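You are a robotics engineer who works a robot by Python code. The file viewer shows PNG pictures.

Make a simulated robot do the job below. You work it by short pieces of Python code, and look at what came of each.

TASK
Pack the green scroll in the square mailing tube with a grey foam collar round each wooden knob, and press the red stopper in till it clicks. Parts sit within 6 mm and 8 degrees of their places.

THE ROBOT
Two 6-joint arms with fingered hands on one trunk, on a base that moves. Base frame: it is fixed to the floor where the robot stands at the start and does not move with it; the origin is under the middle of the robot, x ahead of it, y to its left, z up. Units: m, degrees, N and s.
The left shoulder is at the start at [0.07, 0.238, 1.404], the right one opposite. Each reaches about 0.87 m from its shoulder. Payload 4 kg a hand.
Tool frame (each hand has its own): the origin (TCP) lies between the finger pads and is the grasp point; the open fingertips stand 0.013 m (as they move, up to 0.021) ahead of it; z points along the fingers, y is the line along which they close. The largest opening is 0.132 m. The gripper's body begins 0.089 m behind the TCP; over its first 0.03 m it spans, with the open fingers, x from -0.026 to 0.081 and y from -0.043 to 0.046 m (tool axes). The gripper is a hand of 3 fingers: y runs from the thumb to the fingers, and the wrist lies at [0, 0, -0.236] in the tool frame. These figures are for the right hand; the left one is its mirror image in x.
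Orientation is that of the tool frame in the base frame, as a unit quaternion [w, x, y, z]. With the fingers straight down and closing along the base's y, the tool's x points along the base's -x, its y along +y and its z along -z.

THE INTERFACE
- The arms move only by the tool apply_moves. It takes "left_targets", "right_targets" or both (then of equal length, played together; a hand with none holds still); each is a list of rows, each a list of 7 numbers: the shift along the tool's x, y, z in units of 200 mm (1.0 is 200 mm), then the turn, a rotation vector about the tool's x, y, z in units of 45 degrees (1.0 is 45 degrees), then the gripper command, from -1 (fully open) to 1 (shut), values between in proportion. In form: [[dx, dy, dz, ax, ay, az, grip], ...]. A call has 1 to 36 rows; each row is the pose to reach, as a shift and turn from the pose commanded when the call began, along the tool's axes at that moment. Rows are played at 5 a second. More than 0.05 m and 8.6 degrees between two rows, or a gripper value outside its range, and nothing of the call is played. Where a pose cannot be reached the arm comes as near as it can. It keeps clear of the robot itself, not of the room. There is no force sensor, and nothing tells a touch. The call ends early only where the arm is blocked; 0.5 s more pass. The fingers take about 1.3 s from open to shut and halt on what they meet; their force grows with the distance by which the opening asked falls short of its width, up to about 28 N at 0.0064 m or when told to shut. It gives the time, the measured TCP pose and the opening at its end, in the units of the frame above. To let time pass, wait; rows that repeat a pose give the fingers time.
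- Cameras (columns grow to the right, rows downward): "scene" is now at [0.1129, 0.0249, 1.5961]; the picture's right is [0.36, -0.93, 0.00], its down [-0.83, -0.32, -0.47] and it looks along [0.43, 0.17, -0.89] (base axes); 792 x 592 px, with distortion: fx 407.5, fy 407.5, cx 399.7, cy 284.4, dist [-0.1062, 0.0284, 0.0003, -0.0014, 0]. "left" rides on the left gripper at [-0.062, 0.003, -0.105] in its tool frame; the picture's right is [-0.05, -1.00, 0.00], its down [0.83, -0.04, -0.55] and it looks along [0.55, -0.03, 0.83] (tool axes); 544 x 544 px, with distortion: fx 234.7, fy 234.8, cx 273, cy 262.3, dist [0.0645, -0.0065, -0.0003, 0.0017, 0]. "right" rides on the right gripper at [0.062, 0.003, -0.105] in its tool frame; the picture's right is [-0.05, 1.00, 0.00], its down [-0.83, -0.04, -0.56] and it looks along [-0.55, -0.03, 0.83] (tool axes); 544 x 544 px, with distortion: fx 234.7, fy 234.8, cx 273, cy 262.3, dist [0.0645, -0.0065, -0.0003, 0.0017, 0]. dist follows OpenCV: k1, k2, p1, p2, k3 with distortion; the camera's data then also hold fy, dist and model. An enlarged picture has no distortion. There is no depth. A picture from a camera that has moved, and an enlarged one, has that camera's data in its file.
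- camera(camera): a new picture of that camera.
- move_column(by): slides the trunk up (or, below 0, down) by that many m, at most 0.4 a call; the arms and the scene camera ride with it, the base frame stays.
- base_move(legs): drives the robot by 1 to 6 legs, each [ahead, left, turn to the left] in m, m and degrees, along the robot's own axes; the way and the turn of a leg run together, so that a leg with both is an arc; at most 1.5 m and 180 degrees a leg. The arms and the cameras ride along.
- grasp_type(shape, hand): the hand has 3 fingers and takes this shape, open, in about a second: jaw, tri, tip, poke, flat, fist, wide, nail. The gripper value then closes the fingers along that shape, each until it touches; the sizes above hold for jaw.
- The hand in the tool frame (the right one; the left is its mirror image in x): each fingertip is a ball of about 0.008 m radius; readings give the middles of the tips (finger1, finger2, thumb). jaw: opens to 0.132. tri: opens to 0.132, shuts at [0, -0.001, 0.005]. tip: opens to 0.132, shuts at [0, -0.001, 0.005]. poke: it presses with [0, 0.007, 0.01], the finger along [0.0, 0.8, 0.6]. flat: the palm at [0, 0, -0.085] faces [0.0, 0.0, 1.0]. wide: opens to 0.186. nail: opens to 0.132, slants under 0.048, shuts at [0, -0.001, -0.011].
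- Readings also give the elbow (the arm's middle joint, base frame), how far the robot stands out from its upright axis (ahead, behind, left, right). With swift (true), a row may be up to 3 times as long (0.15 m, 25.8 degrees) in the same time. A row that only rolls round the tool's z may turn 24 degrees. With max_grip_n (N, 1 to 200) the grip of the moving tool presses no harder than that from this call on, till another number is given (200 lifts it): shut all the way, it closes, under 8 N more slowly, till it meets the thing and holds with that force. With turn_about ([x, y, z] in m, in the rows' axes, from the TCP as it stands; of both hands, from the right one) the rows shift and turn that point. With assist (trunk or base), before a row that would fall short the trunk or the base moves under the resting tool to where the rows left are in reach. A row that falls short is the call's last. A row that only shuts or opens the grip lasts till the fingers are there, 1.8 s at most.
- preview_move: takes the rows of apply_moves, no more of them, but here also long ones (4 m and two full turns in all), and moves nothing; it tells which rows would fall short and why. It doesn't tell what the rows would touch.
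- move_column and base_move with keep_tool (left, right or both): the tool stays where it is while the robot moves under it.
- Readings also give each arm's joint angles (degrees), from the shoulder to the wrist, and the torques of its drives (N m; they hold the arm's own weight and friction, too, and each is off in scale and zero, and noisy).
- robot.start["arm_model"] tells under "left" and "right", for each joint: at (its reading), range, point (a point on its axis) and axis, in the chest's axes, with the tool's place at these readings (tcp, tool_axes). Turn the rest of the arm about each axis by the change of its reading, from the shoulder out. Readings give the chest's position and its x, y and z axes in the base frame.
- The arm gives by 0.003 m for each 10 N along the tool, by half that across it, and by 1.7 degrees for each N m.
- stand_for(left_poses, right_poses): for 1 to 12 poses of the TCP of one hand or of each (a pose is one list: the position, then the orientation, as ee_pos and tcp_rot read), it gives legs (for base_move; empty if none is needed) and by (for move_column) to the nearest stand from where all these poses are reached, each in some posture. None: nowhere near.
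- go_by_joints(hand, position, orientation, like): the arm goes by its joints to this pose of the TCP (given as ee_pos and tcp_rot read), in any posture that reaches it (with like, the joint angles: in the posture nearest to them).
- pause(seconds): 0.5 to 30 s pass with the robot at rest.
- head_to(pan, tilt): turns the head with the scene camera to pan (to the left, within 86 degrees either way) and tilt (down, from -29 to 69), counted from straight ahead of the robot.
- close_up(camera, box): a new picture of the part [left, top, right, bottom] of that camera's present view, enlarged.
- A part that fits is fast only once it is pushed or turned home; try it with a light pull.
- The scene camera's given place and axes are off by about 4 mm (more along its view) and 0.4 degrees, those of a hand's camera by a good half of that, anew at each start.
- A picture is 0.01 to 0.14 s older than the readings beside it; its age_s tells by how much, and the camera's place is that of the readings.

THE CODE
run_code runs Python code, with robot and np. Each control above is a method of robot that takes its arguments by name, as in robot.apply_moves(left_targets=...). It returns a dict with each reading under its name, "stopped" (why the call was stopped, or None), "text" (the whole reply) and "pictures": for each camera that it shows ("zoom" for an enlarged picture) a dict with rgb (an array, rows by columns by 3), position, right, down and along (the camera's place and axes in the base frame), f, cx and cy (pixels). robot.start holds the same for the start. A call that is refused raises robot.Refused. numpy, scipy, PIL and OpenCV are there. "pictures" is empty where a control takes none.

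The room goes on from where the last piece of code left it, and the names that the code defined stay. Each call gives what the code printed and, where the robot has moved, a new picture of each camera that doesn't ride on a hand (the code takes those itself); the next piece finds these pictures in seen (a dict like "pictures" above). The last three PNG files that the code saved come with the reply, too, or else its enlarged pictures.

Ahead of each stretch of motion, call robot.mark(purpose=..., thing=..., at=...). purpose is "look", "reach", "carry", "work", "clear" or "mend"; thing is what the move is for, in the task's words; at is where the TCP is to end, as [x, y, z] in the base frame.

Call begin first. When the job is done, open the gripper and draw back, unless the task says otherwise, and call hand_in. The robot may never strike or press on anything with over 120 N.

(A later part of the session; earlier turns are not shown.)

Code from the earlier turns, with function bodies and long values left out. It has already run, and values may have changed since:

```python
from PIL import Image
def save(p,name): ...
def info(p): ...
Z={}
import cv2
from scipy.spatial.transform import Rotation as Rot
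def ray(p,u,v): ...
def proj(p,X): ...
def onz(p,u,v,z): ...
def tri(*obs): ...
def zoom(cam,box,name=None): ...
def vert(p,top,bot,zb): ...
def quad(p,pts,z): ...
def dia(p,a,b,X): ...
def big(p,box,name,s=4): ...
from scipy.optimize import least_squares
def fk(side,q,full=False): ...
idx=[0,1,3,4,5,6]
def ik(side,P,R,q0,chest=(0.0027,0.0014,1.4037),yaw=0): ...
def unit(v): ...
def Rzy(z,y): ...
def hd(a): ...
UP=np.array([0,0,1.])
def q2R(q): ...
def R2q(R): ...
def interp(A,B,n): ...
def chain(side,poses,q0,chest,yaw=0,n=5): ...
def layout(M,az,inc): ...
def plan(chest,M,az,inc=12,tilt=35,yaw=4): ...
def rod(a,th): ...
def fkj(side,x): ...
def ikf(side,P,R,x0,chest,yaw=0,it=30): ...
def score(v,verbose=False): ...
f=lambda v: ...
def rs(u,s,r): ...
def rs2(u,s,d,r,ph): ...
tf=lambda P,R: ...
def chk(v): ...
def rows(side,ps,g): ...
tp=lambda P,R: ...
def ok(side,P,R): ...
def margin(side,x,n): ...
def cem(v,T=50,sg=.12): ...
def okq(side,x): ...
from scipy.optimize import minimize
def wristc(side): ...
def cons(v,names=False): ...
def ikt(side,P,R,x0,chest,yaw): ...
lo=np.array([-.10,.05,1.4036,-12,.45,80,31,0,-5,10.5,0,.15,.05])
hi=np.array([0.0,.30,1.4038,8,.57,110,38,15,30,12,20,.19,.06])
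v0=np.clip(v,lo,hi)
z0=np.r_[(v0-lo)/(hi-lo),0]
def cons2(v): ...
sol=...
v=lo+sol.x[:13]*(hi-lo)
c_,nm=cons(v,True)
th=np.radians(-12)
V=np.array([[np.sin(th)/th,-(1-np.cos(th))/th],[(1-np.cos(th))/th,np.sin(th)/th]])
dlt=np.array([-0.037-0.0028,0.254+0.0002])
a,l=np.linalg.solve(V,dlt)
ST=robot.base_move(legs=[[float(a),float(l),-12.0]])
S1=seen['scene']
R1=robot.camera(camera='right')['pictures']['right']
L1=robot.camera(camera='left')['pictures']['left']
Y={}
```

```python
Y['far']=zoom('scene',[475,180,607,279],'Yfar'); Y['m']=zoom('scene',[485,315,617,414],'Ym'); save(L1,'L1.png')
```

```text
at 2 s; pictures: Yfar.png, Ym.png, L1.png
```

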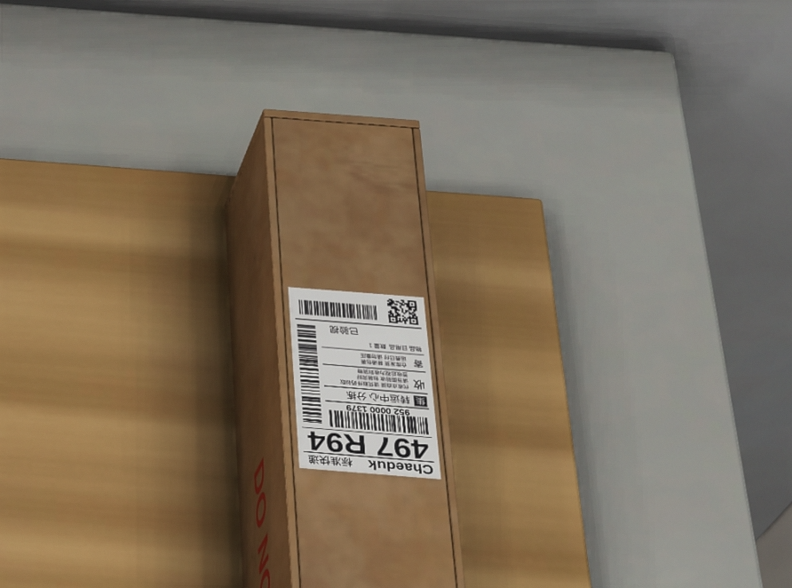

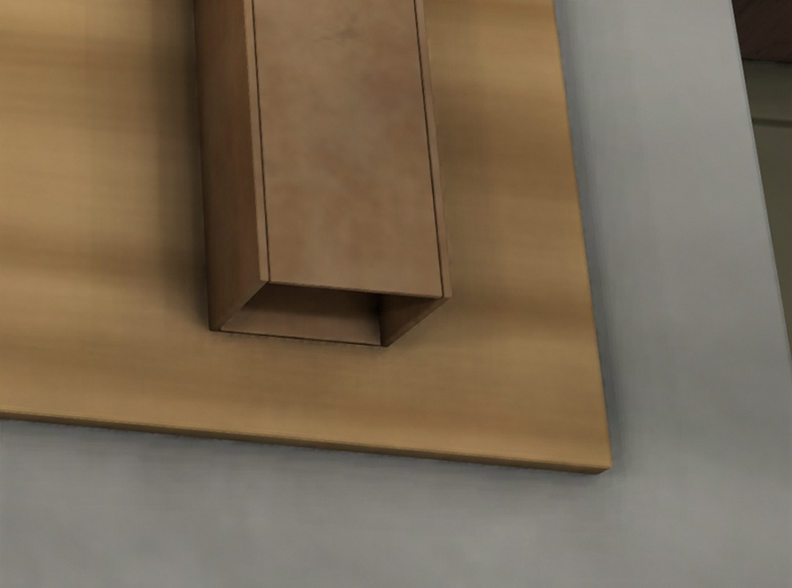

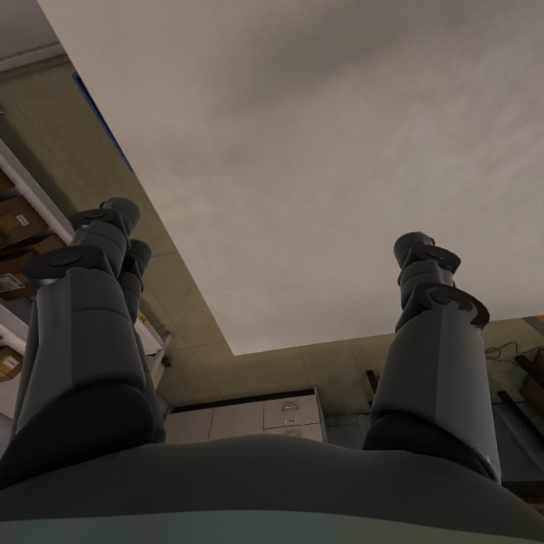

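```python
Y['txt']=zoom('scene',[470,235,602,334],'Ytxt'); Y['Rm']=zoom('right',[385,100,477,192],'YRm'); Y['Rb']=zoom('right',[325,90,417,182],'YRb'); Y['Rf']=zoom('right',[330,270,422,362])
```

```text
at 2 s; pictures: Ytxt.png, YRm.png, YRb.png
```

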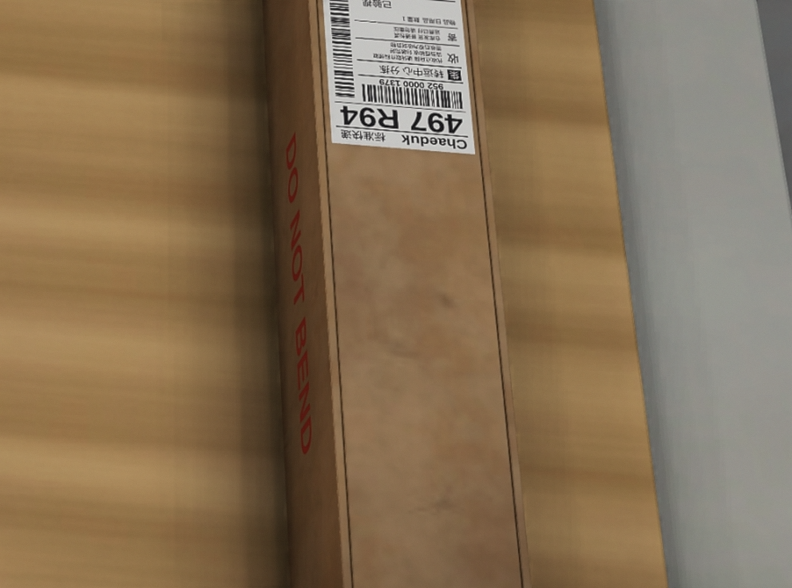

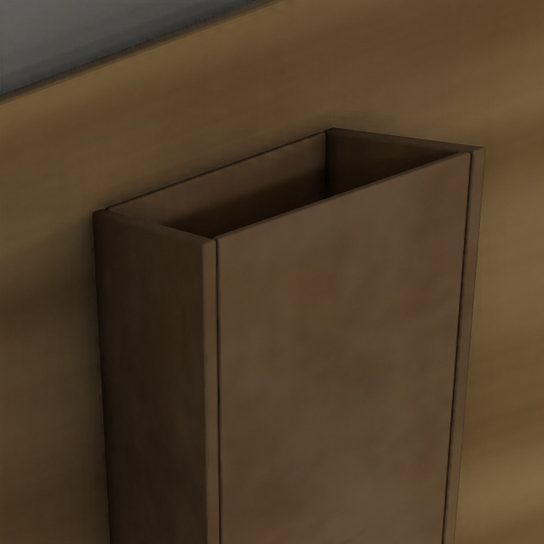

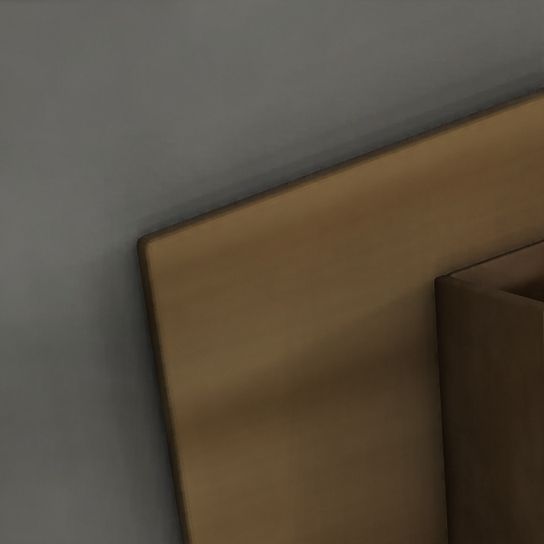

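```python
def camR(p):
    R=np.stack([p['right'],p['down'],p['along']],1); U,_,Vt=np.linalg.svd(R); return U@Vt
def fixcam(p,e,stand=None):
    R=camR(p); pos=np.asarray(p['position'])+R@e[:3]; R=R@cv2.Rodrigues(np.radians(e[3:]))[0]
    if stand is not None:
        Rs=rod(UP,np.radians(stand[2])); pos=Rs@pos+np.r_[stand[:2],0]; R=Rs@R
    q=dict(p); q.update(position=pos,right=R[:,0],down=R[:,1],along=R[:,2]); return q
PAR={'eS':np.zeros(6),'eR':np.zeros(6),'eL':np.zeros(6),'s0':np.zeros(3),'zb':np.array([.853]),
 'board':np.array([.477,.31,3.9,.42,.72]),'tube':np.array([.318,.034,3.9,.374,.058]),'c1':np.array([.61,.611,21.]),'c2':np.array([.63,.448,43.]),'cs':np.array([.0503,.0235]),
 'st':np.array([.6035,.294,-9,.058,.015]),'lab':np.array([.219,.295,-.024,.024])}
PRI={'eS':[.003,.003,.005,.3,.3,.3],'eR':[.0016,.0016,.0028,.17,.17,.17],'eL':[.0016,.0016,.0028,.17,.17,.17],'s0':[.01,.01,.5]}
def loc(x,y,yaw,a,b,z): return np.array([x,y,z])+hd(yaw)*a+hd(yaw+90)*b
def pt(P,k):
    zb=P['zb'][0]
    if k[0]=='b': x,y,w,a,b=P['board']; return loc(x,y,w,k[1]*a/2,k[2]*b/2,zb)
    if k[0]=='t': x,y,w,Lt,W=P['tube']; return loc(x,y,w,k[1]*Lt,k[2]*W/2,zb+k[3]*W)
    if k[0]=='l': x,y,w,Lt,W=P['tube']; return loc(x,y,w,P['lab'][k[1]],P['lab'][2+k[2]],zb+W+.0002)
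    if k[0] in('c1','c2'): x,y,w=P[k[0]]; s,h=P['cs']; return loc(x,y,w,k[1]*s/2,k[2]*s/2,zb+k[3]*h)
    if k[0]=='s': x,y,w,s,h=P['st']; return loc(x,y,w,k[1]*s/2,k[2]*s/2,zb+h)
OBS=[]
def ob(p,cam,stand,lst,sig=1.2):
    for k,u,v in lst: OBS.append((p,cam,stand,k,np.array([u,v],float),sig))
ob(Z['bl'],'eS',0,[(('b',-1,1),191,362)]);ob(Z['br'],'eS',0,[(('b',-1,-1),488,446)]);ob(Z['c1'],'eS',0,[(('b',1,1),334,187),(('c1',-1,1,1),326,329),(('c1',-1,-1,1),447,329),(('c1',1,-1,1),468,237),(('c1',1,1,1),349,237),(('c1',-1,1,0),346,366),(('c1',-1,-1,0),465,366)])
ob(Z['c2'],'eS',0,[(('c2',-1,1,1),141,224),(('c2',-1,-1,1),267,186),(('c2',1,-1,1),230,97),(('c2',1,1,1),108,133),(('c2',-1,1,0),156,263),(('c2',-1,-1,0),277,226),(('s',-1,1),414,359),(('s',-1,-1),543,423),(('s',1,-1),623,315),(('s',1,1),496,254)])
ob(Z['far'],'eS',0,[(('b',1,-1),570,253),(('t',1,1,1),261,107),(('t',1,-1,1),417,145),(('l',1,0),358,320),(('l',0,0),313,502),(('l',1,1),224,286),(('l',0,1),171,465)])
ob(Z['mouth'],'eS',0,[(('t',0,1,1),261,354),(('t',0,1,0),250,417),(('t',0,-1,1),493,424),(('t',0,-1,0),466,483)],1.5)
ob(Z['Lc'],'eL',0,[(('b',-1,1),286,294)],2);ob(Z['Rc'],'eR',0,[(('b',-1,-1),376,125)],2)
ob(Z['Rl'],'eR',0,[(('l',1,0),331,301),(('l',0,0),431,87),(('l',1,1),489,286),(('t',1,1,1),397,473),(('t',1,-1,1),224,488)],1.5)
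ob(Y['c'],'eS',1,[(('b',1,1),70,86),(('c1',-1,1,1),135,238),(('c1',-1,-1,1),267,218),(('c1',1,-1,1),257,117),(('c1',1,1,1),126,137),(('c1',-1,1,0),151,276),(('c1',-1,-1,0),282,255),(('c2',-1,1,1),602,265),(('c2',-1,-1,1),717,207),(('c2',1,-1,1),647,121),(('c2',1,1,1),535,178),(('c2',-1,1,0),610,301),(('c2',-1,-1,0),719,243)])
ob(Y['st'],'eS',1,[(('s',-1,1),351,234),(('s',-1,-1),502,272),(('s',1,-1),544,150),(('s',1,1),397,113)])
ob(Y['far'],'eS',1,[(('b',1,-1),541,199),(('t',1,1,1),263,110),(('t',1,-1,1),419,120),(('l',1,0),424,297),(('l',0,0),440,479),(('l',1,1),288,287),(('l',0,1),299,468)])
ob(Y['m'],'eS',1,[(('b',-1,-1),611,467),(('t',0,1,1),260,280),(('t',0,1,0),209,329),(('t',0,-1,1),452,297),(('t',0,-1,0),388,347)],1.5)
ob(Y['Rm'],'eR',1,[(('t',0,1,1),485,148),(('t',0,-1,1),203,244),(('t',0,-1,0),93,212)],1.5);ob(Y['Rb'],'eR',1,[(('b',-1,-1),147,243)],2)
def unpack(x):
    P={};i=0
    for k in PAR: n=len(PAR[k]);P[k]=x[i:i+n];i+=n
    return P
def solve(verbose=True):
    global PAR
    def res(x):
        P=unpack(x); r=[];cc={}
        for p,cam,stand,k,uv,sig in OBS:
            key=id(p)
            if key not in cc:
                e=P[cam]+P.get(p.get('_n'),0); cc[key]=fixcam(p,e,P['s0'] if stand==0 else None)
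            r+=list((proj(cc[key],pt(P,k))[0]-uv)/sig)
        for k in PRI: r+=list(P[k]/PRI[k])
        return np.array(r)
    x0=np.concatenate([PAR[k] for k in PAR]); s=least_squares(res,x0,x_scale='jac',loss='soft_l1')
    PAR=unpack(s.x); sd=unpack(np.sqrt(np.diag(np.linalg.pinv(s.jac.T@s.jac,rcond=1e-18))))
    if verbose:
        for k in PAR:
            if not k.startswith('n'): print(k,PAR[k],'+-',sd[k])
        r=s.fun[:2*len(OBS)].reshape(-1,2); print('rms',r.std(),[(OBS[i][3],OBS[i][1],np.round(r[i],1)) for i in range(len(OBS)) if np.abs(r[i]).max()>2.2])
def noise(ps,name,sig=(.0004,.0004,.0004,.05,.05,.05)):
    PAR[name]=np.zeros(6);PRI[name]=list(sig)
    for p in ps: p['_n']=name
noise([Z[k] for k in('bl','br','c1','c2','far','mouth')],'n0');noise([Z['Lc']],'n1');noise([Z['Rc'],Z['Rl']],'n2');noise([Y['Rm'],Y['Rb']],'n3')
solve()
```

```text
eS [ 0.0023  0.0001  0.0019 -0.0891 -0.0677 -0.3097] +- [0.0022 0.0019 0.0032 0.0943 0.108  0.1591]
eR [ 0.0002 -0.0003 -0.004   0.1383  0.0246 -0.0031] +- [0.0016 0.0015 0.0032 0.161  0.1482 0.1401]
eL [-0.0002 -0.0005 -0.0001  0.0286 -0.0104 -0.019 ] +- [0.0016 0.0016 0.0027 0.1706 0.1695 0.1709]
s0 [-0.0006 -0.0003 -0.0206] +- [0.0008 0.001  0.0622]
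zb [0.8577] +- [0.0027]
board [0.4739 0.305  4.1643 0.418  0.7178] +- [0.0018 0.0017 0.1801 0.0013 0.002 ]
tube [0.3165 0.031  4.154  0.371  0.0576] +- [0.002  0.0017 0.1781 0.0012 0.0002]
c1 [ 0.6031  0.6038 21.2867] +- [0.002  0.0021 0.3391]
c2 [ 0.6235  0.4417 43.625 ] +- [0.0019 0.0019 0.3426]
cs [0.0497 0.023 ] +- [0.0002 0.0003]
st [ 0.5994  0.2907 -8.3918  0.0574  0.0128] +- [0.0021 0.0018 0.3319 0.0003 0.0012]
lab [ 0.2138  0.2898 -0.0239  0.024 ] +- [0.0007 0.0009 0.0003 0.0003]
rms 0.5787902483050926 []
at 2 s; pictures: none, as the robot has not moved
```

```python
def state(r):
    global ST,CH,YAW
    ST=r; CH=np.array(r['chest position']); ax=np.array(r['chest axes']); YAW=np.degrees(np.arctan2(ax[0][1],ax[0][0]))
def meas(side): return np.array(ST[side+'_ee_pos']),q2R(ST[side+'_tcp_rot'])
def jq(side): return np.array(ST[side+'_joint angles'])[idx]
state(ST); CMD={s:meas(s) for s in('left','right')}
def tubeframe():
    x,y,w,Lt,W=PAR['tube']; return layout([x,y,PAR['zb'][0]+W/2],w+180,0)
def Rtilt(d,s,u,t): t=np.radians(t); return Rzy(-u*np.cos(t)+d*np.sin(t),s)
M0,d0,s0,u0=tubeframe()
Pw=M0-d0*.148; Pw[2]=1.0; Rw=Rtilt(d0,s0,u0,18)
x,n,el=ikf('right',Pw,Rw,[45,-10,35,-10,-108,-94],CH,YAW); print(Pw,x,n,el)
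print(ikf('right',M0-d0*.058,Rtilt(d0,s0,u0,34),x,CH,YAW))
like=[float(a) for a in np.insert(x,2,0)]
robot.mark(purpose='reach',thing='square mailing tube',at=[float(a) for a in Pw])
try:
    r=robot.go_by_joints(hand='right',position=[float(a) for a in Pw],orientation=[float(a) for a in R2q(Rw)],like=like); state(r); CMD['right']=(Pw,Rw); print(r['text'])
except robot.Refused as e: print('refused',e)
```

```text
[0.4642 0.0417 1.    ] [  41.7631  -17.7174   57.4705  -15.6717 -118.3192  -97.3432] 1.0377673314692345e-05 [0.2214 0.0535 1.1961]
(array([  36.868 ,  -14.788 ,   40.35  ,  -14.8881, -112.3978,  -94.9618]), np.float64(4.818604882789472e-05), array([0.2027, 0.0414, 1.1739]))
refused it found no way there; nothing moved
at 2 s; pictures: scene
```

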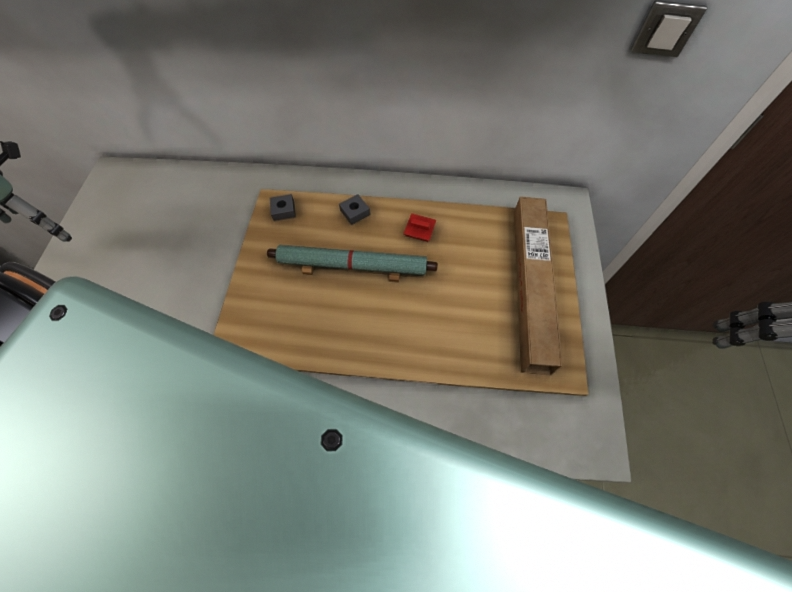

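```python
def qlim(q1): return np.interp(q1,[10,20,32,44,52,60],[-9,-9.5,-13.3,-16.8,-19,-20])
def rep(side,name,P,R,x0,pv=True):
    x,n,el=ikf(side,P,R,x0,CH,YAW); print(name,np.round(P,3),np.round(x,1),'err %.4f q2m %.1f'%(n,x[1]-qlim(x[0])),ok(side,P,R) if pv else ''); return x
x0=[45,-10,35,-10,-108,-94]
for g,t,ro in((.058,34,0),(.062,35,0),(.066,35,0),(.06,37,0),(.06,35,3),(.06,35,5)):
    R=rod(d0,np.radians(-ro))@Rtilt(d0,s0,u0,t); rep('right',f'pick {g} {t} {ro} wy {-R[1,2]:.2f}',M0-d0*g,R,x0)
for P,t in(([.49,.02,1.0],15),([.50,.01,1.0],15),([.48,.0,1.0],18),([.50,.0,1.0],10)):
    rep('right',f'way {t}',np.array(P),Rtilt(d0,s0,u0,t),x0)
```

```text
pick 0.058 34 0 wy 0.04 [0.374 0.035 0.886] [  36.8  -14.8   40.4  -14.9 -112.4  -95. ] err 0.0002 q2m -0.1 Y
pick 0.062 35 0 wy 0.04 [0.378 0.035 0.886] [  40.   -14.6   34.6  -13.8 -110.8  -93.9] err 0.0002 q2m 1.1 Y
pick 0.066 35 0 wy 0.04 [0.382 0.036 0.886] [  41.9  -14.5   31.2  -13.2 -109.4  -93.4] err 0.0000 q2m 1.7 Y
pick 0.06 37 0 wy 0.04 [0.376 0.035 0.886] [  43.3  -14.3   27.9  -12.7 -109.4  -92.9] err 0.0000 q2m 2.3 Y
pick 0.06 35 3 wy -0.00 [0.376 0.035 0.886] [  39.4  -13.6   35.9  -11.1 -111.6  -95.8] err 0.0001 q2m 1.8 Y
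pick 0.06 35 5 wy -0.03 [0.376 0.035 0.886] [  39.7  -13.    35.5   -9.1 -111.6  -96.8] err 0.0001 q2m 2.6 Y
way 15 [0.49 0.02 1.  ] [  45.7  -14.8   52.2  -12.4 -113.7  -97.6] err 0.0000 q2m 2.4 Y
way 15 [0.5  0.01 1.  ] [  48.7  -13.5   47.1  -10.9 -111.6  -97.4] err 0.0000 q2m 4.6 Y
way 18 [0.48 0.   1.  ] [  46.4  -12.7   50.9  -11.6 -115.8  -98.9] err 0.0000 q2m 4.8 T
way 10 [0.5 0.  1. ] [  43.5  -12.9   57.5  -11.2 -111.5  -99.6] err 0.0000 q2m 3.8 Y
at 2 s; pictures: scene
```

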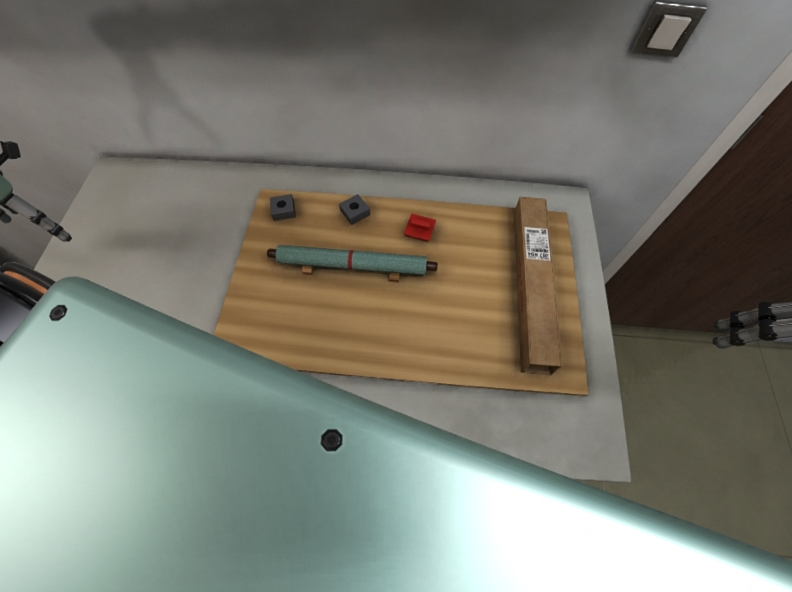

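```python
Pw=np.array([.505,.015,1.0]); Rw=Rtilt(d0,s0,u0,13); x=rep('right','way',Pw,Rw,x0)
like=[float(a) for a in np.insert(x,2,0)]
robot.mark(purpose='reach',thing='square mailing tube',at=[float(a) for a in Pw])
try:
    r=robot.go_by_joints(hand='right',position=[float(a) for a in Pw],orientation=[float(a) for a in R2q(Rw)],like=like); state(r); CMD['right']=(Pw,Rw); print(r['text'])
    R2=robot.camera(camera='right')['pictures']['right']; save(R2,'R2.png')
except robot.Refused as e: print('refused',e)
```

```text
way [0.505 0.015 1.   ] [  47.8  -14.1   49.   -11.2 -110.6  -97.3] err 0.0000 q2m 3.8 Y
t: 10.4
left_ee_pos: [0.386, 0.9893, 1.0251]
left_tcp_rot: [-0.001, 0.104, 0.995, -0.001]
left_grip_width: 0.132
left_shape: jaw
left_fingertips: [[-0.0122, 0.0738, 0.0046], [0.0126, 0.0736, 0.0048], [0.0006, -0.0748, 0.0035]]
left_joint angles: [-7.9, 78.8, 0.0, 39.4, 89.1, -76.4, 38.8]
left_joint torques: [4.16, 18.48, 0.85, -0.64, 0.09, -0.09, 0.11]
left_elbow: [0.1668, 0.7706, 1.3374]
right_ee_pos: [0.5046, 0.0146, 1.0002]
right_tcp_rot: [-0.114, -0.037, 0.993, -0.006]
right_grip_width: 0.1318
right_shape: jaw
right_fingertips: [[0.0117, 0.0744, 0.0048], [-0.0116, 0.0739, 0.0046], [-0.0002, -0.0747, 0.0038]]
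right_joint angles: [47.0, -14.3, 0.0, 50.6, -11.8, -111.3, -97.6]
right_joint torques: [15.57, -3.37, -0.32, 5.82, -0.04, -0.28, 0.04]
right_elbow: [0.2377, 0.0307, 1.2138]
trunk travel left (down, up): [-0.85, 0.09]
robot x, y, heading: [-0.0403, 0.2448, -12.3]
stands out: [0.681, 0.26, 0.895, 0.302]
chest position: [-0.035, 0.2524, 1.4052]
chest axes: [[0.9781, -0.2079, -0.0023], [0.2079, 0.9781, -0.002], [0.0027, 0.0015, 1.0]]
head pan, tilt: [21.2, 62.1]
at 10 s; pictures: scene, R2.png
```

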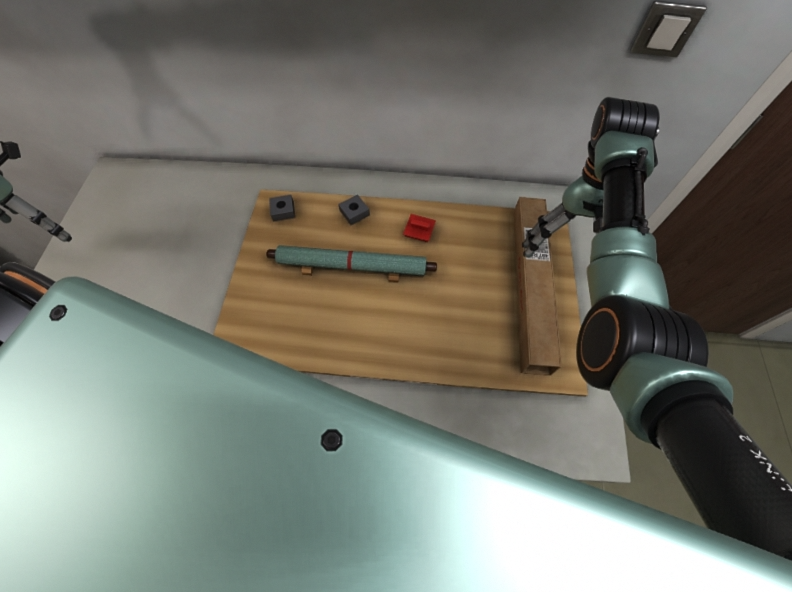

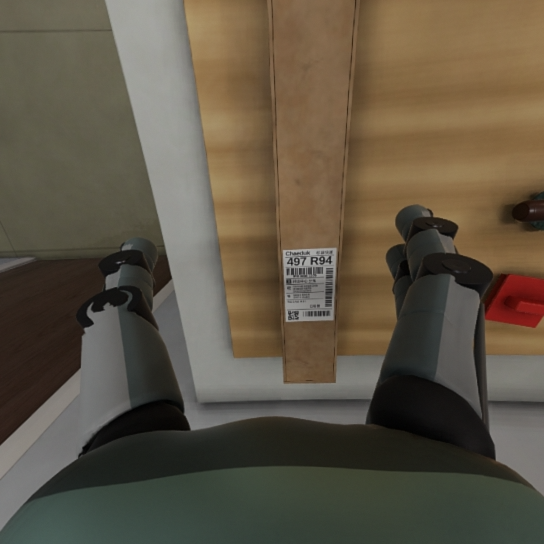

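```python
W2={}
W2['lab']=zoom('right',[225,235,385,395],'W2lab'); W2['st']=zoom('right',[452,255,544,347],'W2st'); W2['kn']=zoom('right',[452,165,544,257],'W2kn')
```

```text
at 10 s; pictures: W2lab.png, W2st.png, W2kn.png
```

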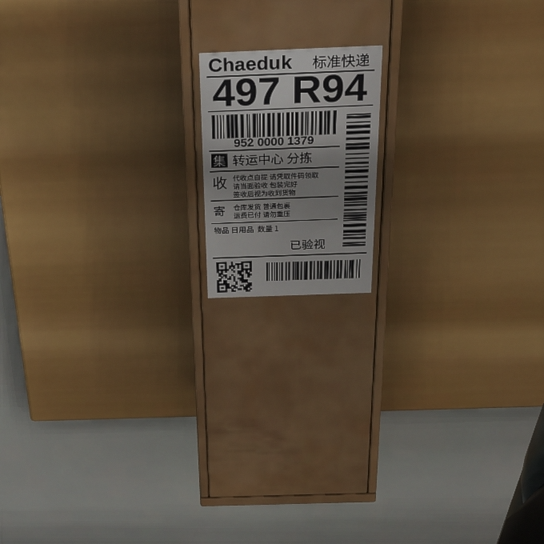

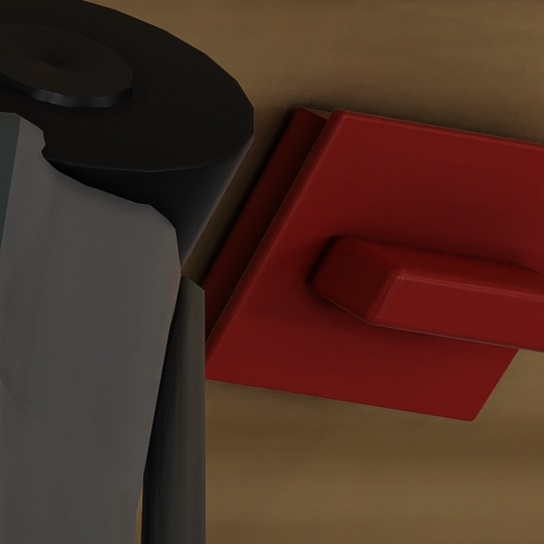

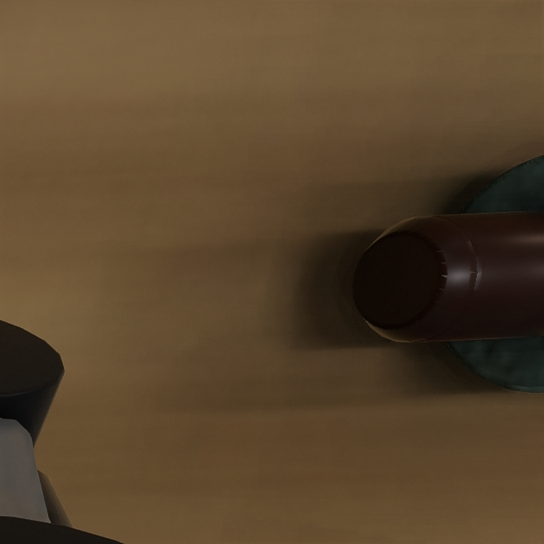

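```python
PAR['sc']=np.array([.49,.415,4.,.35,.03]); PAR['plug']=np.array([.051]); PAR['han']=np.array([.012,.04,.03])
_pt=pt
def pt(P,k):
    zb=P['zb'][0]
    if k[0]=='k': x,y,w,Ls,h=P['sc']; return loc(x,y,w,0,k[1]*Ls/2,zb+h)
    if k[0]=='p': x,y,w,s,h=P['st']; s=P['plug'][0]; return loc(x,y,w,k[1]*s/2,k[2]*s/2,zb)
    if k[0]=='h': x,y,w,s,h=P['st']; a,b,h=P['han']; return loc(x,y,w,k[1]*a/2,k[2]*b/2,zb+h)
    return _pt(P,k)
ob(W2['lab'],'eR',1,[(('l',0,0),199.3,52.5),(('l',0,1),382,45),(('l',1,0),207.5,297.5),(('l',1,1),371.5,292),(('t',1,-1,1),201,505),(('t',1,1,1),376,502),(('b',1,-1),31,421)],1.0)
ob(W2['st'],'eR',1,[(('s',-1,-1),338,112),(('s',1,1),473,421),(('p',-1,-1),297,108),(('h',-1,-1),399,268),(('h',1,-1),370,322)],2.5)
ob(W2['kn'],'eR',1,[(('k',-1),398,280)],2)
ob(Y['st'],'eS',1,[(('k',-1),547,426),(('p',-1,-1),494,280),(('p',-1,1),361,244),(('h',-1,1),395,165),(('h',-1,-1),498,189),(('h',1,-1),506,168),(('h',1,1),403,143)],1.5)
ob(Z['kn'],'eS',0,[(('k',-1),270+703/5,220+427/5)],1.2); Z['kn']['_n']='n0'
ob(Z['c2'],'eS',0,[(('p',-1,-1),542,429),(('p',-1,1),428,373.5),(('h',-1,1),465,300),(('h',-1,-1),552,341),(('h',1,-1),566,320),(('h',1,1),481,282)],1.5)
ob(Y['c'],'eS',1,[(('k',1),120,463)],3);ob(Z['c1'],'eS',0,[(('k',1),248,520)],4)
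noise(list(W2.values()),'n4'); solve()
```

```text
eS [ 0.0034 -0.0001  0.0018 -0.1568 -0.1363 -0.4361] +- [0.0021 0.0017 0.0029 0.0887 0.1049 0.1323]
eR [-0.0002  0.0004 -0.0028  0.2271  0.0542 -0.0222] +- [0.0015 0.0014 0.0026 0.1271 0.106  0.1276]
eL [ 0.0005  0.0006 -0.0005 -0.0296  0.0335  0.0257] +- [0.0016 0.0015 0.0026 0.1683 0.17   0.171 ]
s0 [-0.0007 -0.0003  0.0064] +- [0.0007 0.001  0.0633]
zb [0.8584] +- [0.0025]
board [0.4726 0.3046 4.3079 0.4173 0.717 ] +- [0.0015 0.0015 0.1498 0.0011 0.0018]
tube [0.3164 0.0304 4.2985 0.3704 0.0574] +- [0.0016 0.0016 0.1498 0.001  0.0002]
c1 [ 0.6008  0.6033 21.4284] +- [0.0017 0.0018 0.324 ]
c2 [ 0.6217  0.4415 43.758 ] +- [0.0016 0.0016 0.3261]
cs [0.0497 0.0229] +- [0.0002 0.0003]
st [ 0.5988  0.291  -8.2217  0.0575  0.0117] +- [0.0016 0.0015 0.2861 0.0003 0.0006]
lab [ 0.2136  0.2894 -0.0238  0.0241] +- [0.0006 0.0008 0.0002 0.0002]
sc [0.4861 0.4169 4.1969 0.3503 0.023 ] +- [0.0016 0.0016 0.2323 0.0013 0.0007]
plug [0.0504] +- [0.0006]
han [0.0104 0.0383 0.027 ] +- [0.0005 0.0005 0.0006]
rms 0.6120473448924265 [(('t', 1, -1, 1), 'eR', array([2.3, 0.3]))]
at 10 s; pictures: none, as the robot has not moved
```

```python
from scipy.interpolate import PchipInterpolator, CubicSpline
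from scipy.spatial.transform import RotationSpline
def G(w): return float(np.clip(1-w/0.066,-1,1))
GR={'left':-1.,'right':-1.}
def ang(A,B): return np.degrees(np.linalg.norm(cv2.Rodrigues(A.T@B)[0]))
def ease(n,a=.25):
    t=(np.arange(2000)+.5)/2000; v=np.minimum(1,np.minimum(t/a,(1-t)/a)); v=.5-.5*np.cos(np.pi*v)+.12
    s=np.r_[0,np.cumsum(v)];s/=s[-1]; return np.interp(np.arange(1,n+1)/n,np.linspace(0,1,2001),s)
def curve(side,wps,vl=.045,va=8.0):
    # wps: list of (P,R,grip); returns a function of s in 0..1 and its length in rows
    W=[(CMD[side][0],CMD[side][1],GR[side])]+[(np.array(P,float),R,g) for P,R,g in wps]
    t=np.r_[0,np.cumsum([max(np.linalg.norm(b[0]-a[0])/vl,ang(a[1],b[1])/va,1e-3) for a,b in zip(W,W[1:])])]
    fp=PchipInterpolator(t,np.array([w[0] for w in W])); fg=PchipInterpolator(t,[w[2] for w in W])
    Rm=W[len(W)//2][1]; fr=PchipInterpolator(t,np.array([Rot.from_matrix(Rm.T@w[1]).as_rotvec() for w in W]))
    tt=np.linspace(0,t[-1],400); PP=fp(tt); RR=Rot.from_rotvec(fr(tt))
    ds=np.maximum(np.linalg.norm(np.diff(PP,axis=0),axis=1)/vl,np.degrees((RR[:-1].inv()*RR[1:]).magnitude())/va)+1e-9
    S=np.r_[0,np.cumsum(ds)]
    def F(s):
        x=np.interp(s*S[-1],S,tt); return fp(x),Rm@Rot.from_rotvec(fr(x)).as_matrix(),float(np.clip(fg(x),-1,1))
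    return F,S[-1]
def mkplan(left=None,right=None,vl=.045,va=8.0,nmin=2,a=.2):
    C={s:curve(s,w,vl,va) for s,w in(('left',left),('right',right)) if w}
    Lm=max(c[1] for c in C.values()); n=max(nmin,int(np.ceil(Lm)))
    while np.diff(np.r_[0,ease(n,a)]).max()*Lm>1.04: n+=1
    return {s:[c[0](x) for x in ease(n,a)] for s,c in C.items()}
def args(pl): return {s+'_targets':rows(s,[(p,r) for p,r,g in pl[s]],[g for p,r,g in pl[s]]) for s in pl}
def check(pl,show=True):
    for s in pl:
        x=jq(s); out=[]
        for p,r,g in pl[s]:
            x,n,el=ikf(s,p,r,x,CH,YAW); out.append(np.r_[p,x,n*1000,x[1]-qlim(x[0])])
        out=np.array(out)
        if show:
            for o in out: print(s[0],np.round(o[:3],3),np.round(o[3:],0))
        else: print(s,'rows',len(out),'min q2 margin %.1f'%out[:,-1].min(),'max|q6| %.0f'%np.abs(out[:,7]).max(),'min q4 %.0f'%out[:,5].min(),'max err %.1f'%out[:,-2].max(),'min z %.3f'%out[:,2].min())
    t=robot.preview_move(**args(pl))['text']; print([l for l in t.split('\n') if 'fingertips' not in l]); return t.startswith('every row')
def report():
    for s in('left','right'):
        P,R=meas(s); print(s,'at',P,'err mm',np.round((P-CMD[s][0])*1000,1),'deg',np.round(np.degrees(Rot.from_matrix(R@CMD[s][1].T).as_rotvec()),2),'w',ST[s+'_grip_width'],'q',jq(s))
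    print('t',ST['t'],'chest',CH,'stopped',ST['stopped'])
def play(pl,**kw):
    r=robot.apply_moves(**args(pl),**kw); state(r)
    for s in pl: CMD[s]=(pl[s][-1][0],pl[s][-1][1]); GR[s]=pl[s][-1][2]
    report(); 
    extra=[l for l in r['text'].split('\n') if not any(l.startswith(k) for k in('t:','left_','right_','trunk','robot x','stands','chest','head'))]
    if extra: print(extra)
    return r
def mark(p,t,at): robot.mark(purpose=p,thing=t,at=[float(a) for a in at])
M0,d0,s0,u0=tubeframe(); Rg=Rtilt(d0,s0,u0,35); Pg=M0-d0*.056-Rg[:,2]*.012
x,y,w=PAR['c1']; Rc1=Rzy(-UP,hd(w)); Pc1=np.array([x,y,.955])
pl=mkplan(left=[(Pc1*.7+CMD['left'][0]*.3+[.02,0,.015],Rzy(-UP,hd(w-8)),G(.105)),(Pc1,Rc1,G(.085))],
          right=[(np.array([.447,.034,.954]),Rtilt(d0,s0,u0,24),-1),(Pg,Rg,G(.10))])
check(pl)
```

```text
l [0.388 0.986 1.027] [ -6.  78.  40.  87. -77.  38.   0.  87.]
l [0.396 0.977 1.026] [ -7.  78.  42.  87. -77.  36.   0.  87.]
l [0.408 0.962 1.026] [ -7.  78.  46.  86. -77.  32.   0.  87.]
l [0.423 0.944 1.025] [ -6.  77.  49.  84. -78.  27.   0.  86.]
l [0.438 0.924 1.023] [ -3.  75.  53.  80. -79.  23.   0.  84.]
l [0.455 0.9   1.021] [  1.  73.  56.  75. -81.  19.   0.  82.]
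l [0.474 0.871 1.017] [  5.  69.  59.  69. -84.  15.   0.  78.]
l [0.496 0.834 1.012] [ 11.  64.  62.  62. -88.  11.   0.  73.]
l [0.518 0.794 1.005] [ 16.  58.  65.  55. -92.   8.   0.  67.]
l [0.539 0.754 0.998] [ 20.  51.  66.  47. -95.   8.   0.  61.]
l [0.559 0.713 0.99 ] [ 24.  45.  66.  41. -97.   9.   0.  56.]
l [0.576 0.672 0.979] [ 28.  39.  65.  34. -97.  11.   0.  51.]
l [0.59  0.634 0.966] [ 30.  33.  63.  28. -97.  16.   0.  46.]
l [0.598 0.611 0.958] [ 32.  30.  61.  25. -96.  19.   0.  43.]
l [0.601 0.603 0.955] [ 32.  29.  61.  24. -96.  20.   0.  42.]
r [0.503 0.016 0.999] [  47.  -14.   49.  -11. -111.  -97.    0.    3.]
r [0.498 0.018 0.994] [  47.  -14.   49.  -12. -111.  -97.    0.    3.]
r [0.488 0.023 0.987] [  46.  -15.   48.  -12. -112.  -97.    0.    3.]
r [0.478 0.027 0.979] [  45.  -15.   48.  -13. -112.  -97.    0.    2.]
r [0.468 0.03  0.971] [  45.  -16.   47.  -13. -113.  -96.    0.    1.]
r [0.458 0.033 0.963] [  44.  -16.   46.  -14. -113.  -96.    0.    1.]
r [0.448 0.034 0.954] [  43.  -16.   46.  -14. -114.  -96.    0.    1.]
r [0.437 0.034 0.946] [  42.  -16.   45.  -14. -114.  -96.    0.    1.]
r [0.427 0.035 0.937] [  42.  -16.   44.  -14. -114.  -96.    0.    1.]
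r [0.417 0.035 0.929] [  41.  -15.   43.  -14. -114.  -95.    0.    0.]
r [0.406 0.035 0.92 ] [  40.  -15.   42.  -14. -114.  -95.    0.    0.]
r [0.396 0.035 0.911] [  39.  -15.   41.  -15. -114.  -95.    0.    0.]
r [0.387 0.035 0.903] [  39.  -15.   40.  -15. -114.  -95.    0.    0.]
r [0.381 0.035 0.899] [  39.  -15.   39.  -15. -113.  -95.    0.    0.]
r [0.379 0.035 0.897] [  39.  -15.   39.  -15. -113.  -95.    0.    0.]
['every row is in reach']
at 10 s; pictures: scene
```

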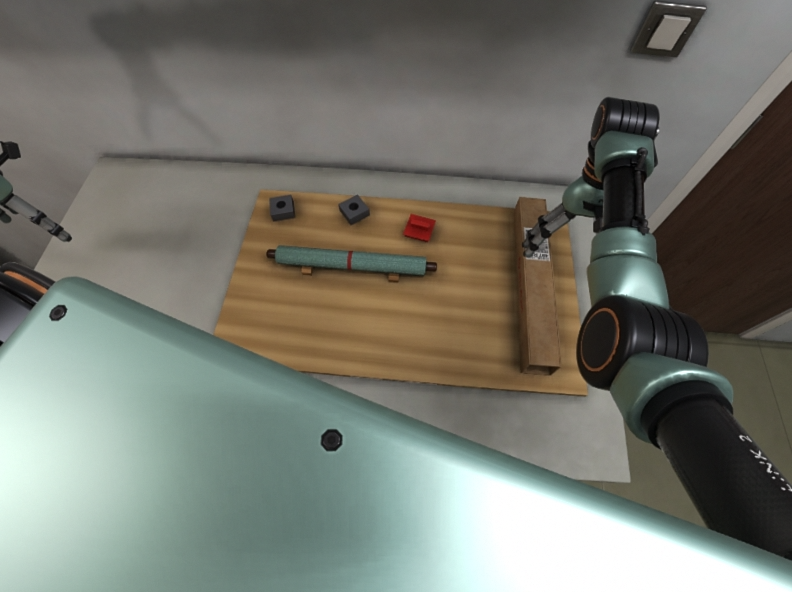

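```python
Rg=Rtilt(d0,s0,u0,37); Pg=M0-d0*.056-Rg[:,2]*.012
pl=mkplan(left=[(Pc1*.7+CMD['left'][0]*.3+[.02,0,.015],Rzy(-UP,hd(w-8)),G(.105)),(Pc1,Rc1,G(.085))],
          right=[(np.array([.447,.033,.954]),Rtilt(d0,s0,u0,26.5),-1),(Pg,Rg,G(.095))])
if check(pl,False):
    mark('reach','square mailing tube and first grey foam collar',Pg); play(pl)
    print(ST['left_fingertips'],ST['right_fingertips'])
    R3=robot.camera(camera='right')['pictures']['right']; save(R3,'R3.png'); L3=robot.camera(camera='left')['pictures']['left']; save(L3,'L3.png')
```

```text
left rows 15 min q2 margin 41.9 max|q6| 97 min q4 40 max err 0.1 min z 0.955
right rows 15 min q2 margin 1.7 max|q6| 113 min q4 31 max err 0.2 min z 0.897
['every row is in reach']
left at [0.6023 0.6017 0.9551] err mm [ 1.5 -1.6  0.1] deg [ 0.03 -0.16  0.17] w 0.0836 q [ 31.8  28.9  62.5  24.5 -96.9  20.6]
right at [0.3803 0.0366 0.8955] err mm [ 0.9  1.4 -1.2] deg [-0.04  0.12 -0.06] w 0.0977 q [  41.4  -14.8   33.2  -13.8 -112.6  -93.8]
t 13.9 chest [-0.0328  0.2508  1.4054] stopped None
["left joints allow a turn about the tool's z of: [190.0, -150.0]", "right joints allow a turn about the tool's z of: [260.0, -70.0]"]
[[-0.0127, 0.0475, 0.0051], [0.012, 0.0482, 0.005], [-0.0002, -0.0509, 0.0041]] [[0.0109, 0.0549, 0.005], [-0.0117, 0.0556, 0.0059], [0.0007, -0.0585, 0.0052]]
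at 14 s; pictures: scene, R3.png, L3.png
```

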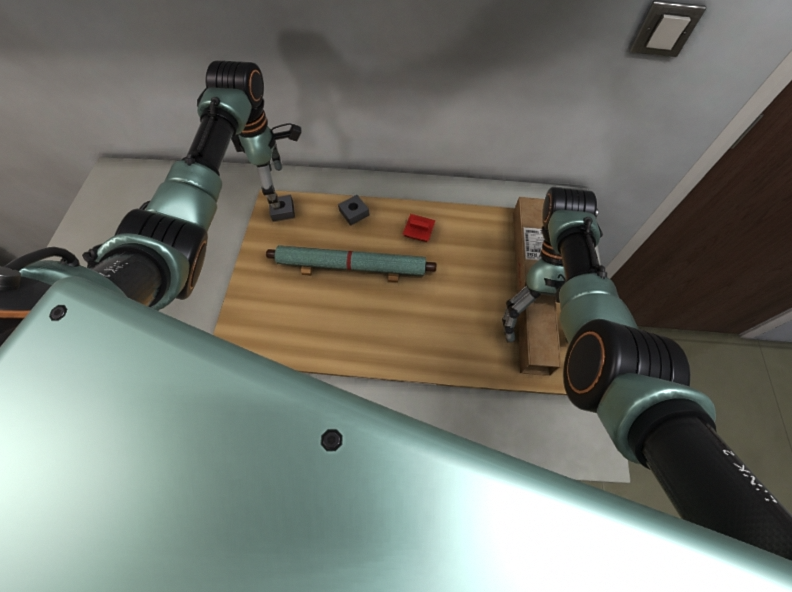

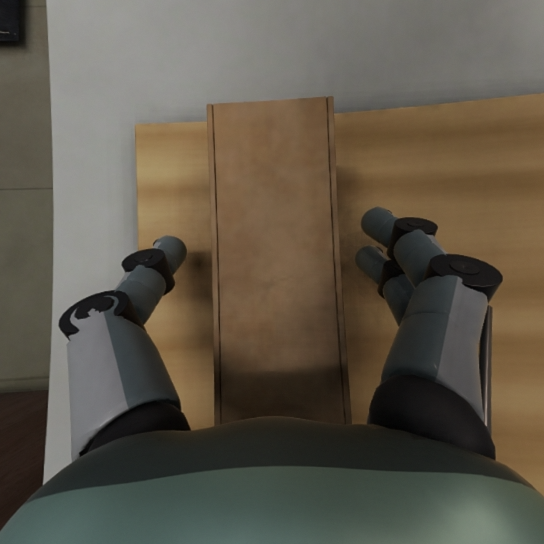

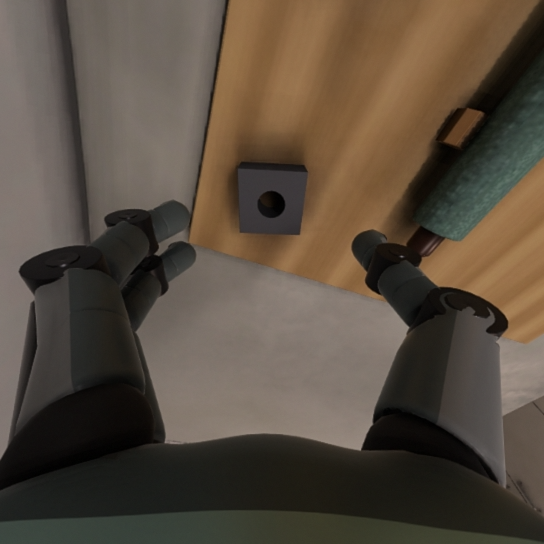

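```python
W3={}
W3['c']=zoom('left',[222,148,322,248],'W3c'); W3['kn']=zoom('left',[385,180,485,280],'W3kn'); W3['m']=zoom('right',[195,55,345,205],'W3m')
W3['b']=zoom('left',[150,200,242,292]); W3['b2']=zoom('left',[452,290,544,382]); W3['b3']=zoom('right',[90,80,182,172])
```

```text
at 14 s; pictures: W3c.png, W3kn.png, W3m.png
```

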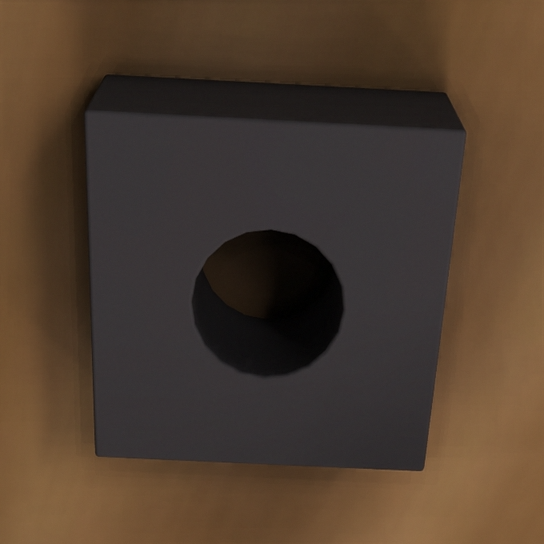

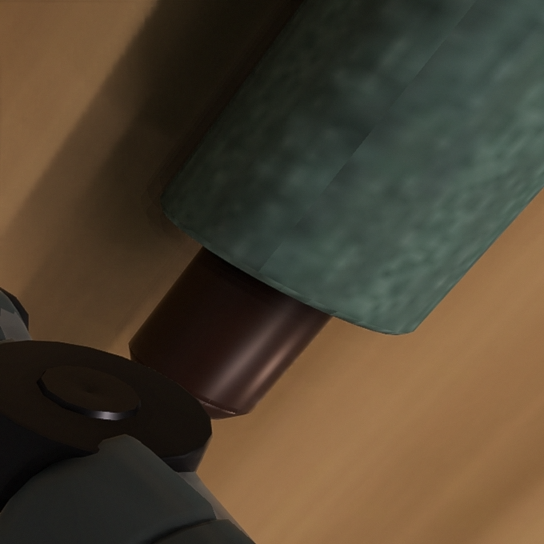

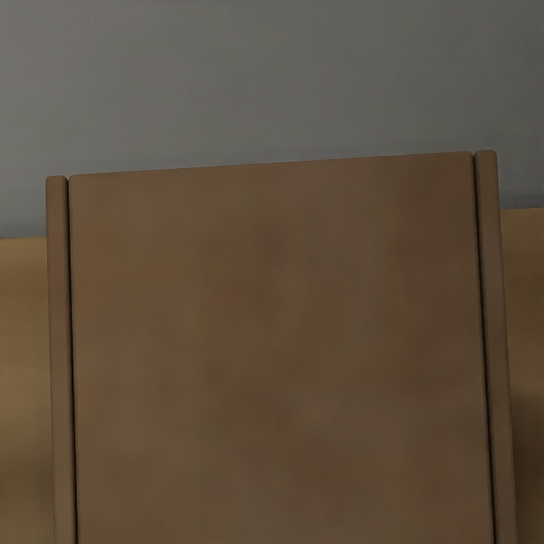

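```python
ob(W3['c'],'eL',1,[(('c1',1,-1,1),85.5,109),(('c1',-1,-1,1),466,129),(('c1',1,1,1),95.5,457),(('c1',-1,1,1),424.5,471),(('c1',1,-1,0),105,74),(('c1',-1,-1,0),446,92)],1.2)
ob(W3['m'],'eR',1,[(('t',0,-1,1),45.5,176),(('t',0,1,1),496.5,149)],1.2)
im=np.concatenate([W3[k]['rgb'] for k in('b','b2','b3')],1); Image.fromarray(im.astype(np.uint8)).save('cor.png')
noise([W3[k] for k in('c','kn','b','b2')],'n5');noise([W3['m'],W3['b3']],'n6')
solve()
```

```text
eS [ 0.0015 -0.0007 -0.0025 -0.1345 -0.0802 -0.3261] +- [0.0016 0.0014 0.0018 0.0839 0.0933 0.1097]
eR [-0.0006  0.0006 -0.0065  0.2689  0.0682  0.0606] +- [0.0014 0.0012 0.0017 0.1249 0.0917 0.1152]
eL [0.0009 0.0009 0.0028 0.0428 0.0301 0.2013] +- [0.0014 0.0013 0.0017 0.1588 0.1551 0.2206]
s0 [-0.0007 -0.0004 -0.0057] +- [0.0007 0.001  0.059 ]
zb [0.8611] +- [0.0016]
board [0.472  0.3056 4.1809 0.4181 0.7184] +- [0.0011 0.0011 0.1238 0.0011 0.0018]
tube [0.3148 0.0313 4.1614 0.3711 0.0575] +- [0.0011 0.0013 0.1224 0.001  0.0002]
c1 [ 0.601   0.6046 21.5581] +- [0.0013 0.0014 0.2206]
c2 [ 0.6216  0.4424 43.6394] +- [0.0013 0.0013 0.3152]
cs [0.0498 0.023 ] +- [0.0002 0.0003]
st [ 0.5982  0.2917 -8.3625  0.0576  0.0119] +- [0.0013 0.0012 0.2734 0.0003 0.0006]
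lab [ 0.2141  0.29   -0.0239  0.024 ] +- [0.0006 0.0008 0.0002 0.0002]
sc [0.4856 0.418  4.0667 0.3509 0.0233] +- [0.0012 0.0013 0.2159 0.0013 0.0008]
plug [0.0504] +- [0.0006]
han [0.0104 0.0384 0.0273] +- [0.0005 0.0005 0.0006]
rms 0.6317790270860109 [(('t', 1, -1, 1), 'eR', array([2.4, 0.4]))]
at 14 s; pictures: cor.png
```

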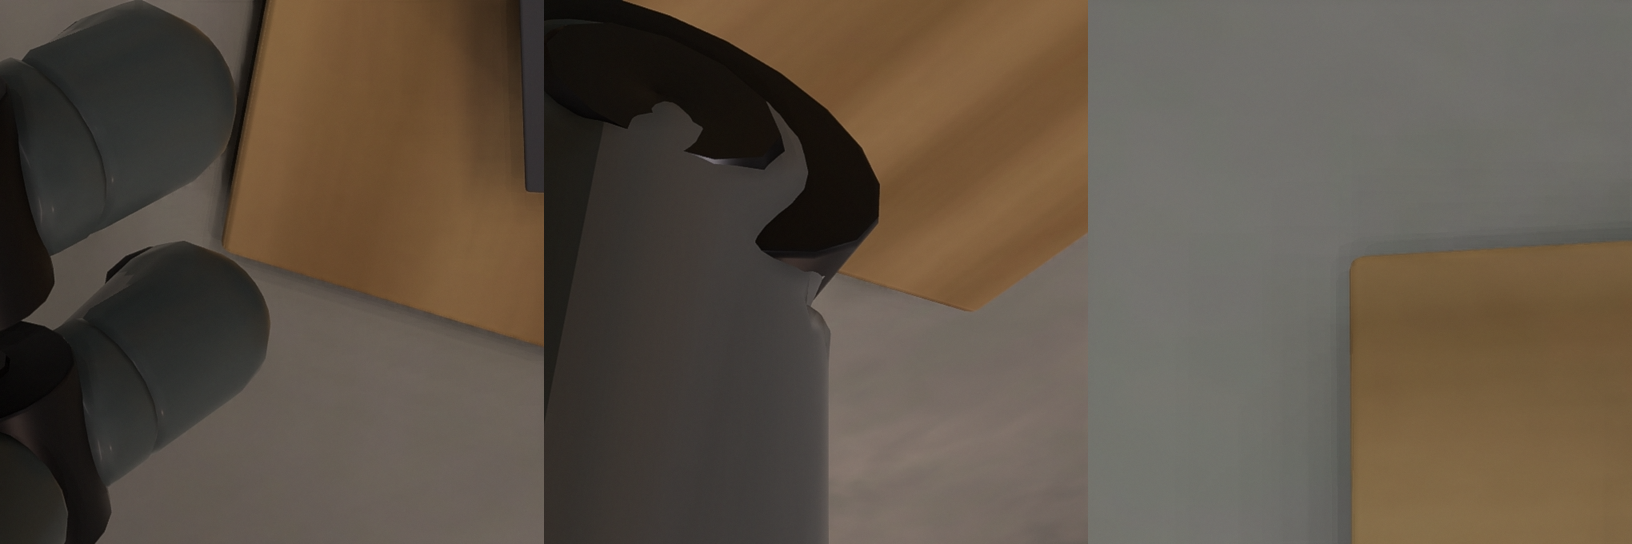

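```python
FT={}
FT['Lf']=(zoom('left',[125,190,217,282]),'left'); FT['Lt']=(zoom('left',[330,205,422,297]),'left')
FT['Rf']=(zoom('right',[335,198,427,290]),'right'); FT['Rt']=(zoom('right',[120,210,212,302]),'right')
def toolcam(p,side):
    P,R=meas(side); q=dict(p); q.update(position=R.T@(p['position']-P),right=R.T@p['right'],down=R.T@p['down'],along=R.T@p['along']); return q
ims=[]
for k,(p,side) in FT.items():
    q=toolcam(p,side); print(k,q['position'],q['along'])
    im=np.ascontiguousarray(p['rgb']).astype(np.uint8).copy()
    for c in ST[side+'_fingertips']:
        c=np.array(c); v_=unit(c-q['position']); a=unit(np.cross(v_,[1,0,0]));b=np.cross(v_,a)
        pts=proj(q,[c+.008*(a*np.cos(t)+b*np.sin(t)) for t in np.linspace(0,6.283,40)])
        for u_ in pts: cv2.circle(im,(int(round(u_[0])),int(round(u_[1]))),1,(255,255,0),-1)
    ims.append(im)
Image.fromarray(np.concatenate([np.concatenate(ims[:2],1),np.concatenate(ims[2:][::-1],1)],0)).save('ft.png')
```

```text
Lf [-0.0627  0.0034 -0.1057] [ 0.5555 -0.0315  0.8309]
Lt [-0.0627  0.0034 -0.1057] [ 0.5555 -0.0315  0.8309]
Rf [ 0.0627  0.0025 -0.1047] [-0.5568 -0.0301  0.8301]
Rt [ 0.0627  0.0025 -0.1047] [-0.5568 -0.0301  0.8301]
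at 14 s; pictures: ft.png
```

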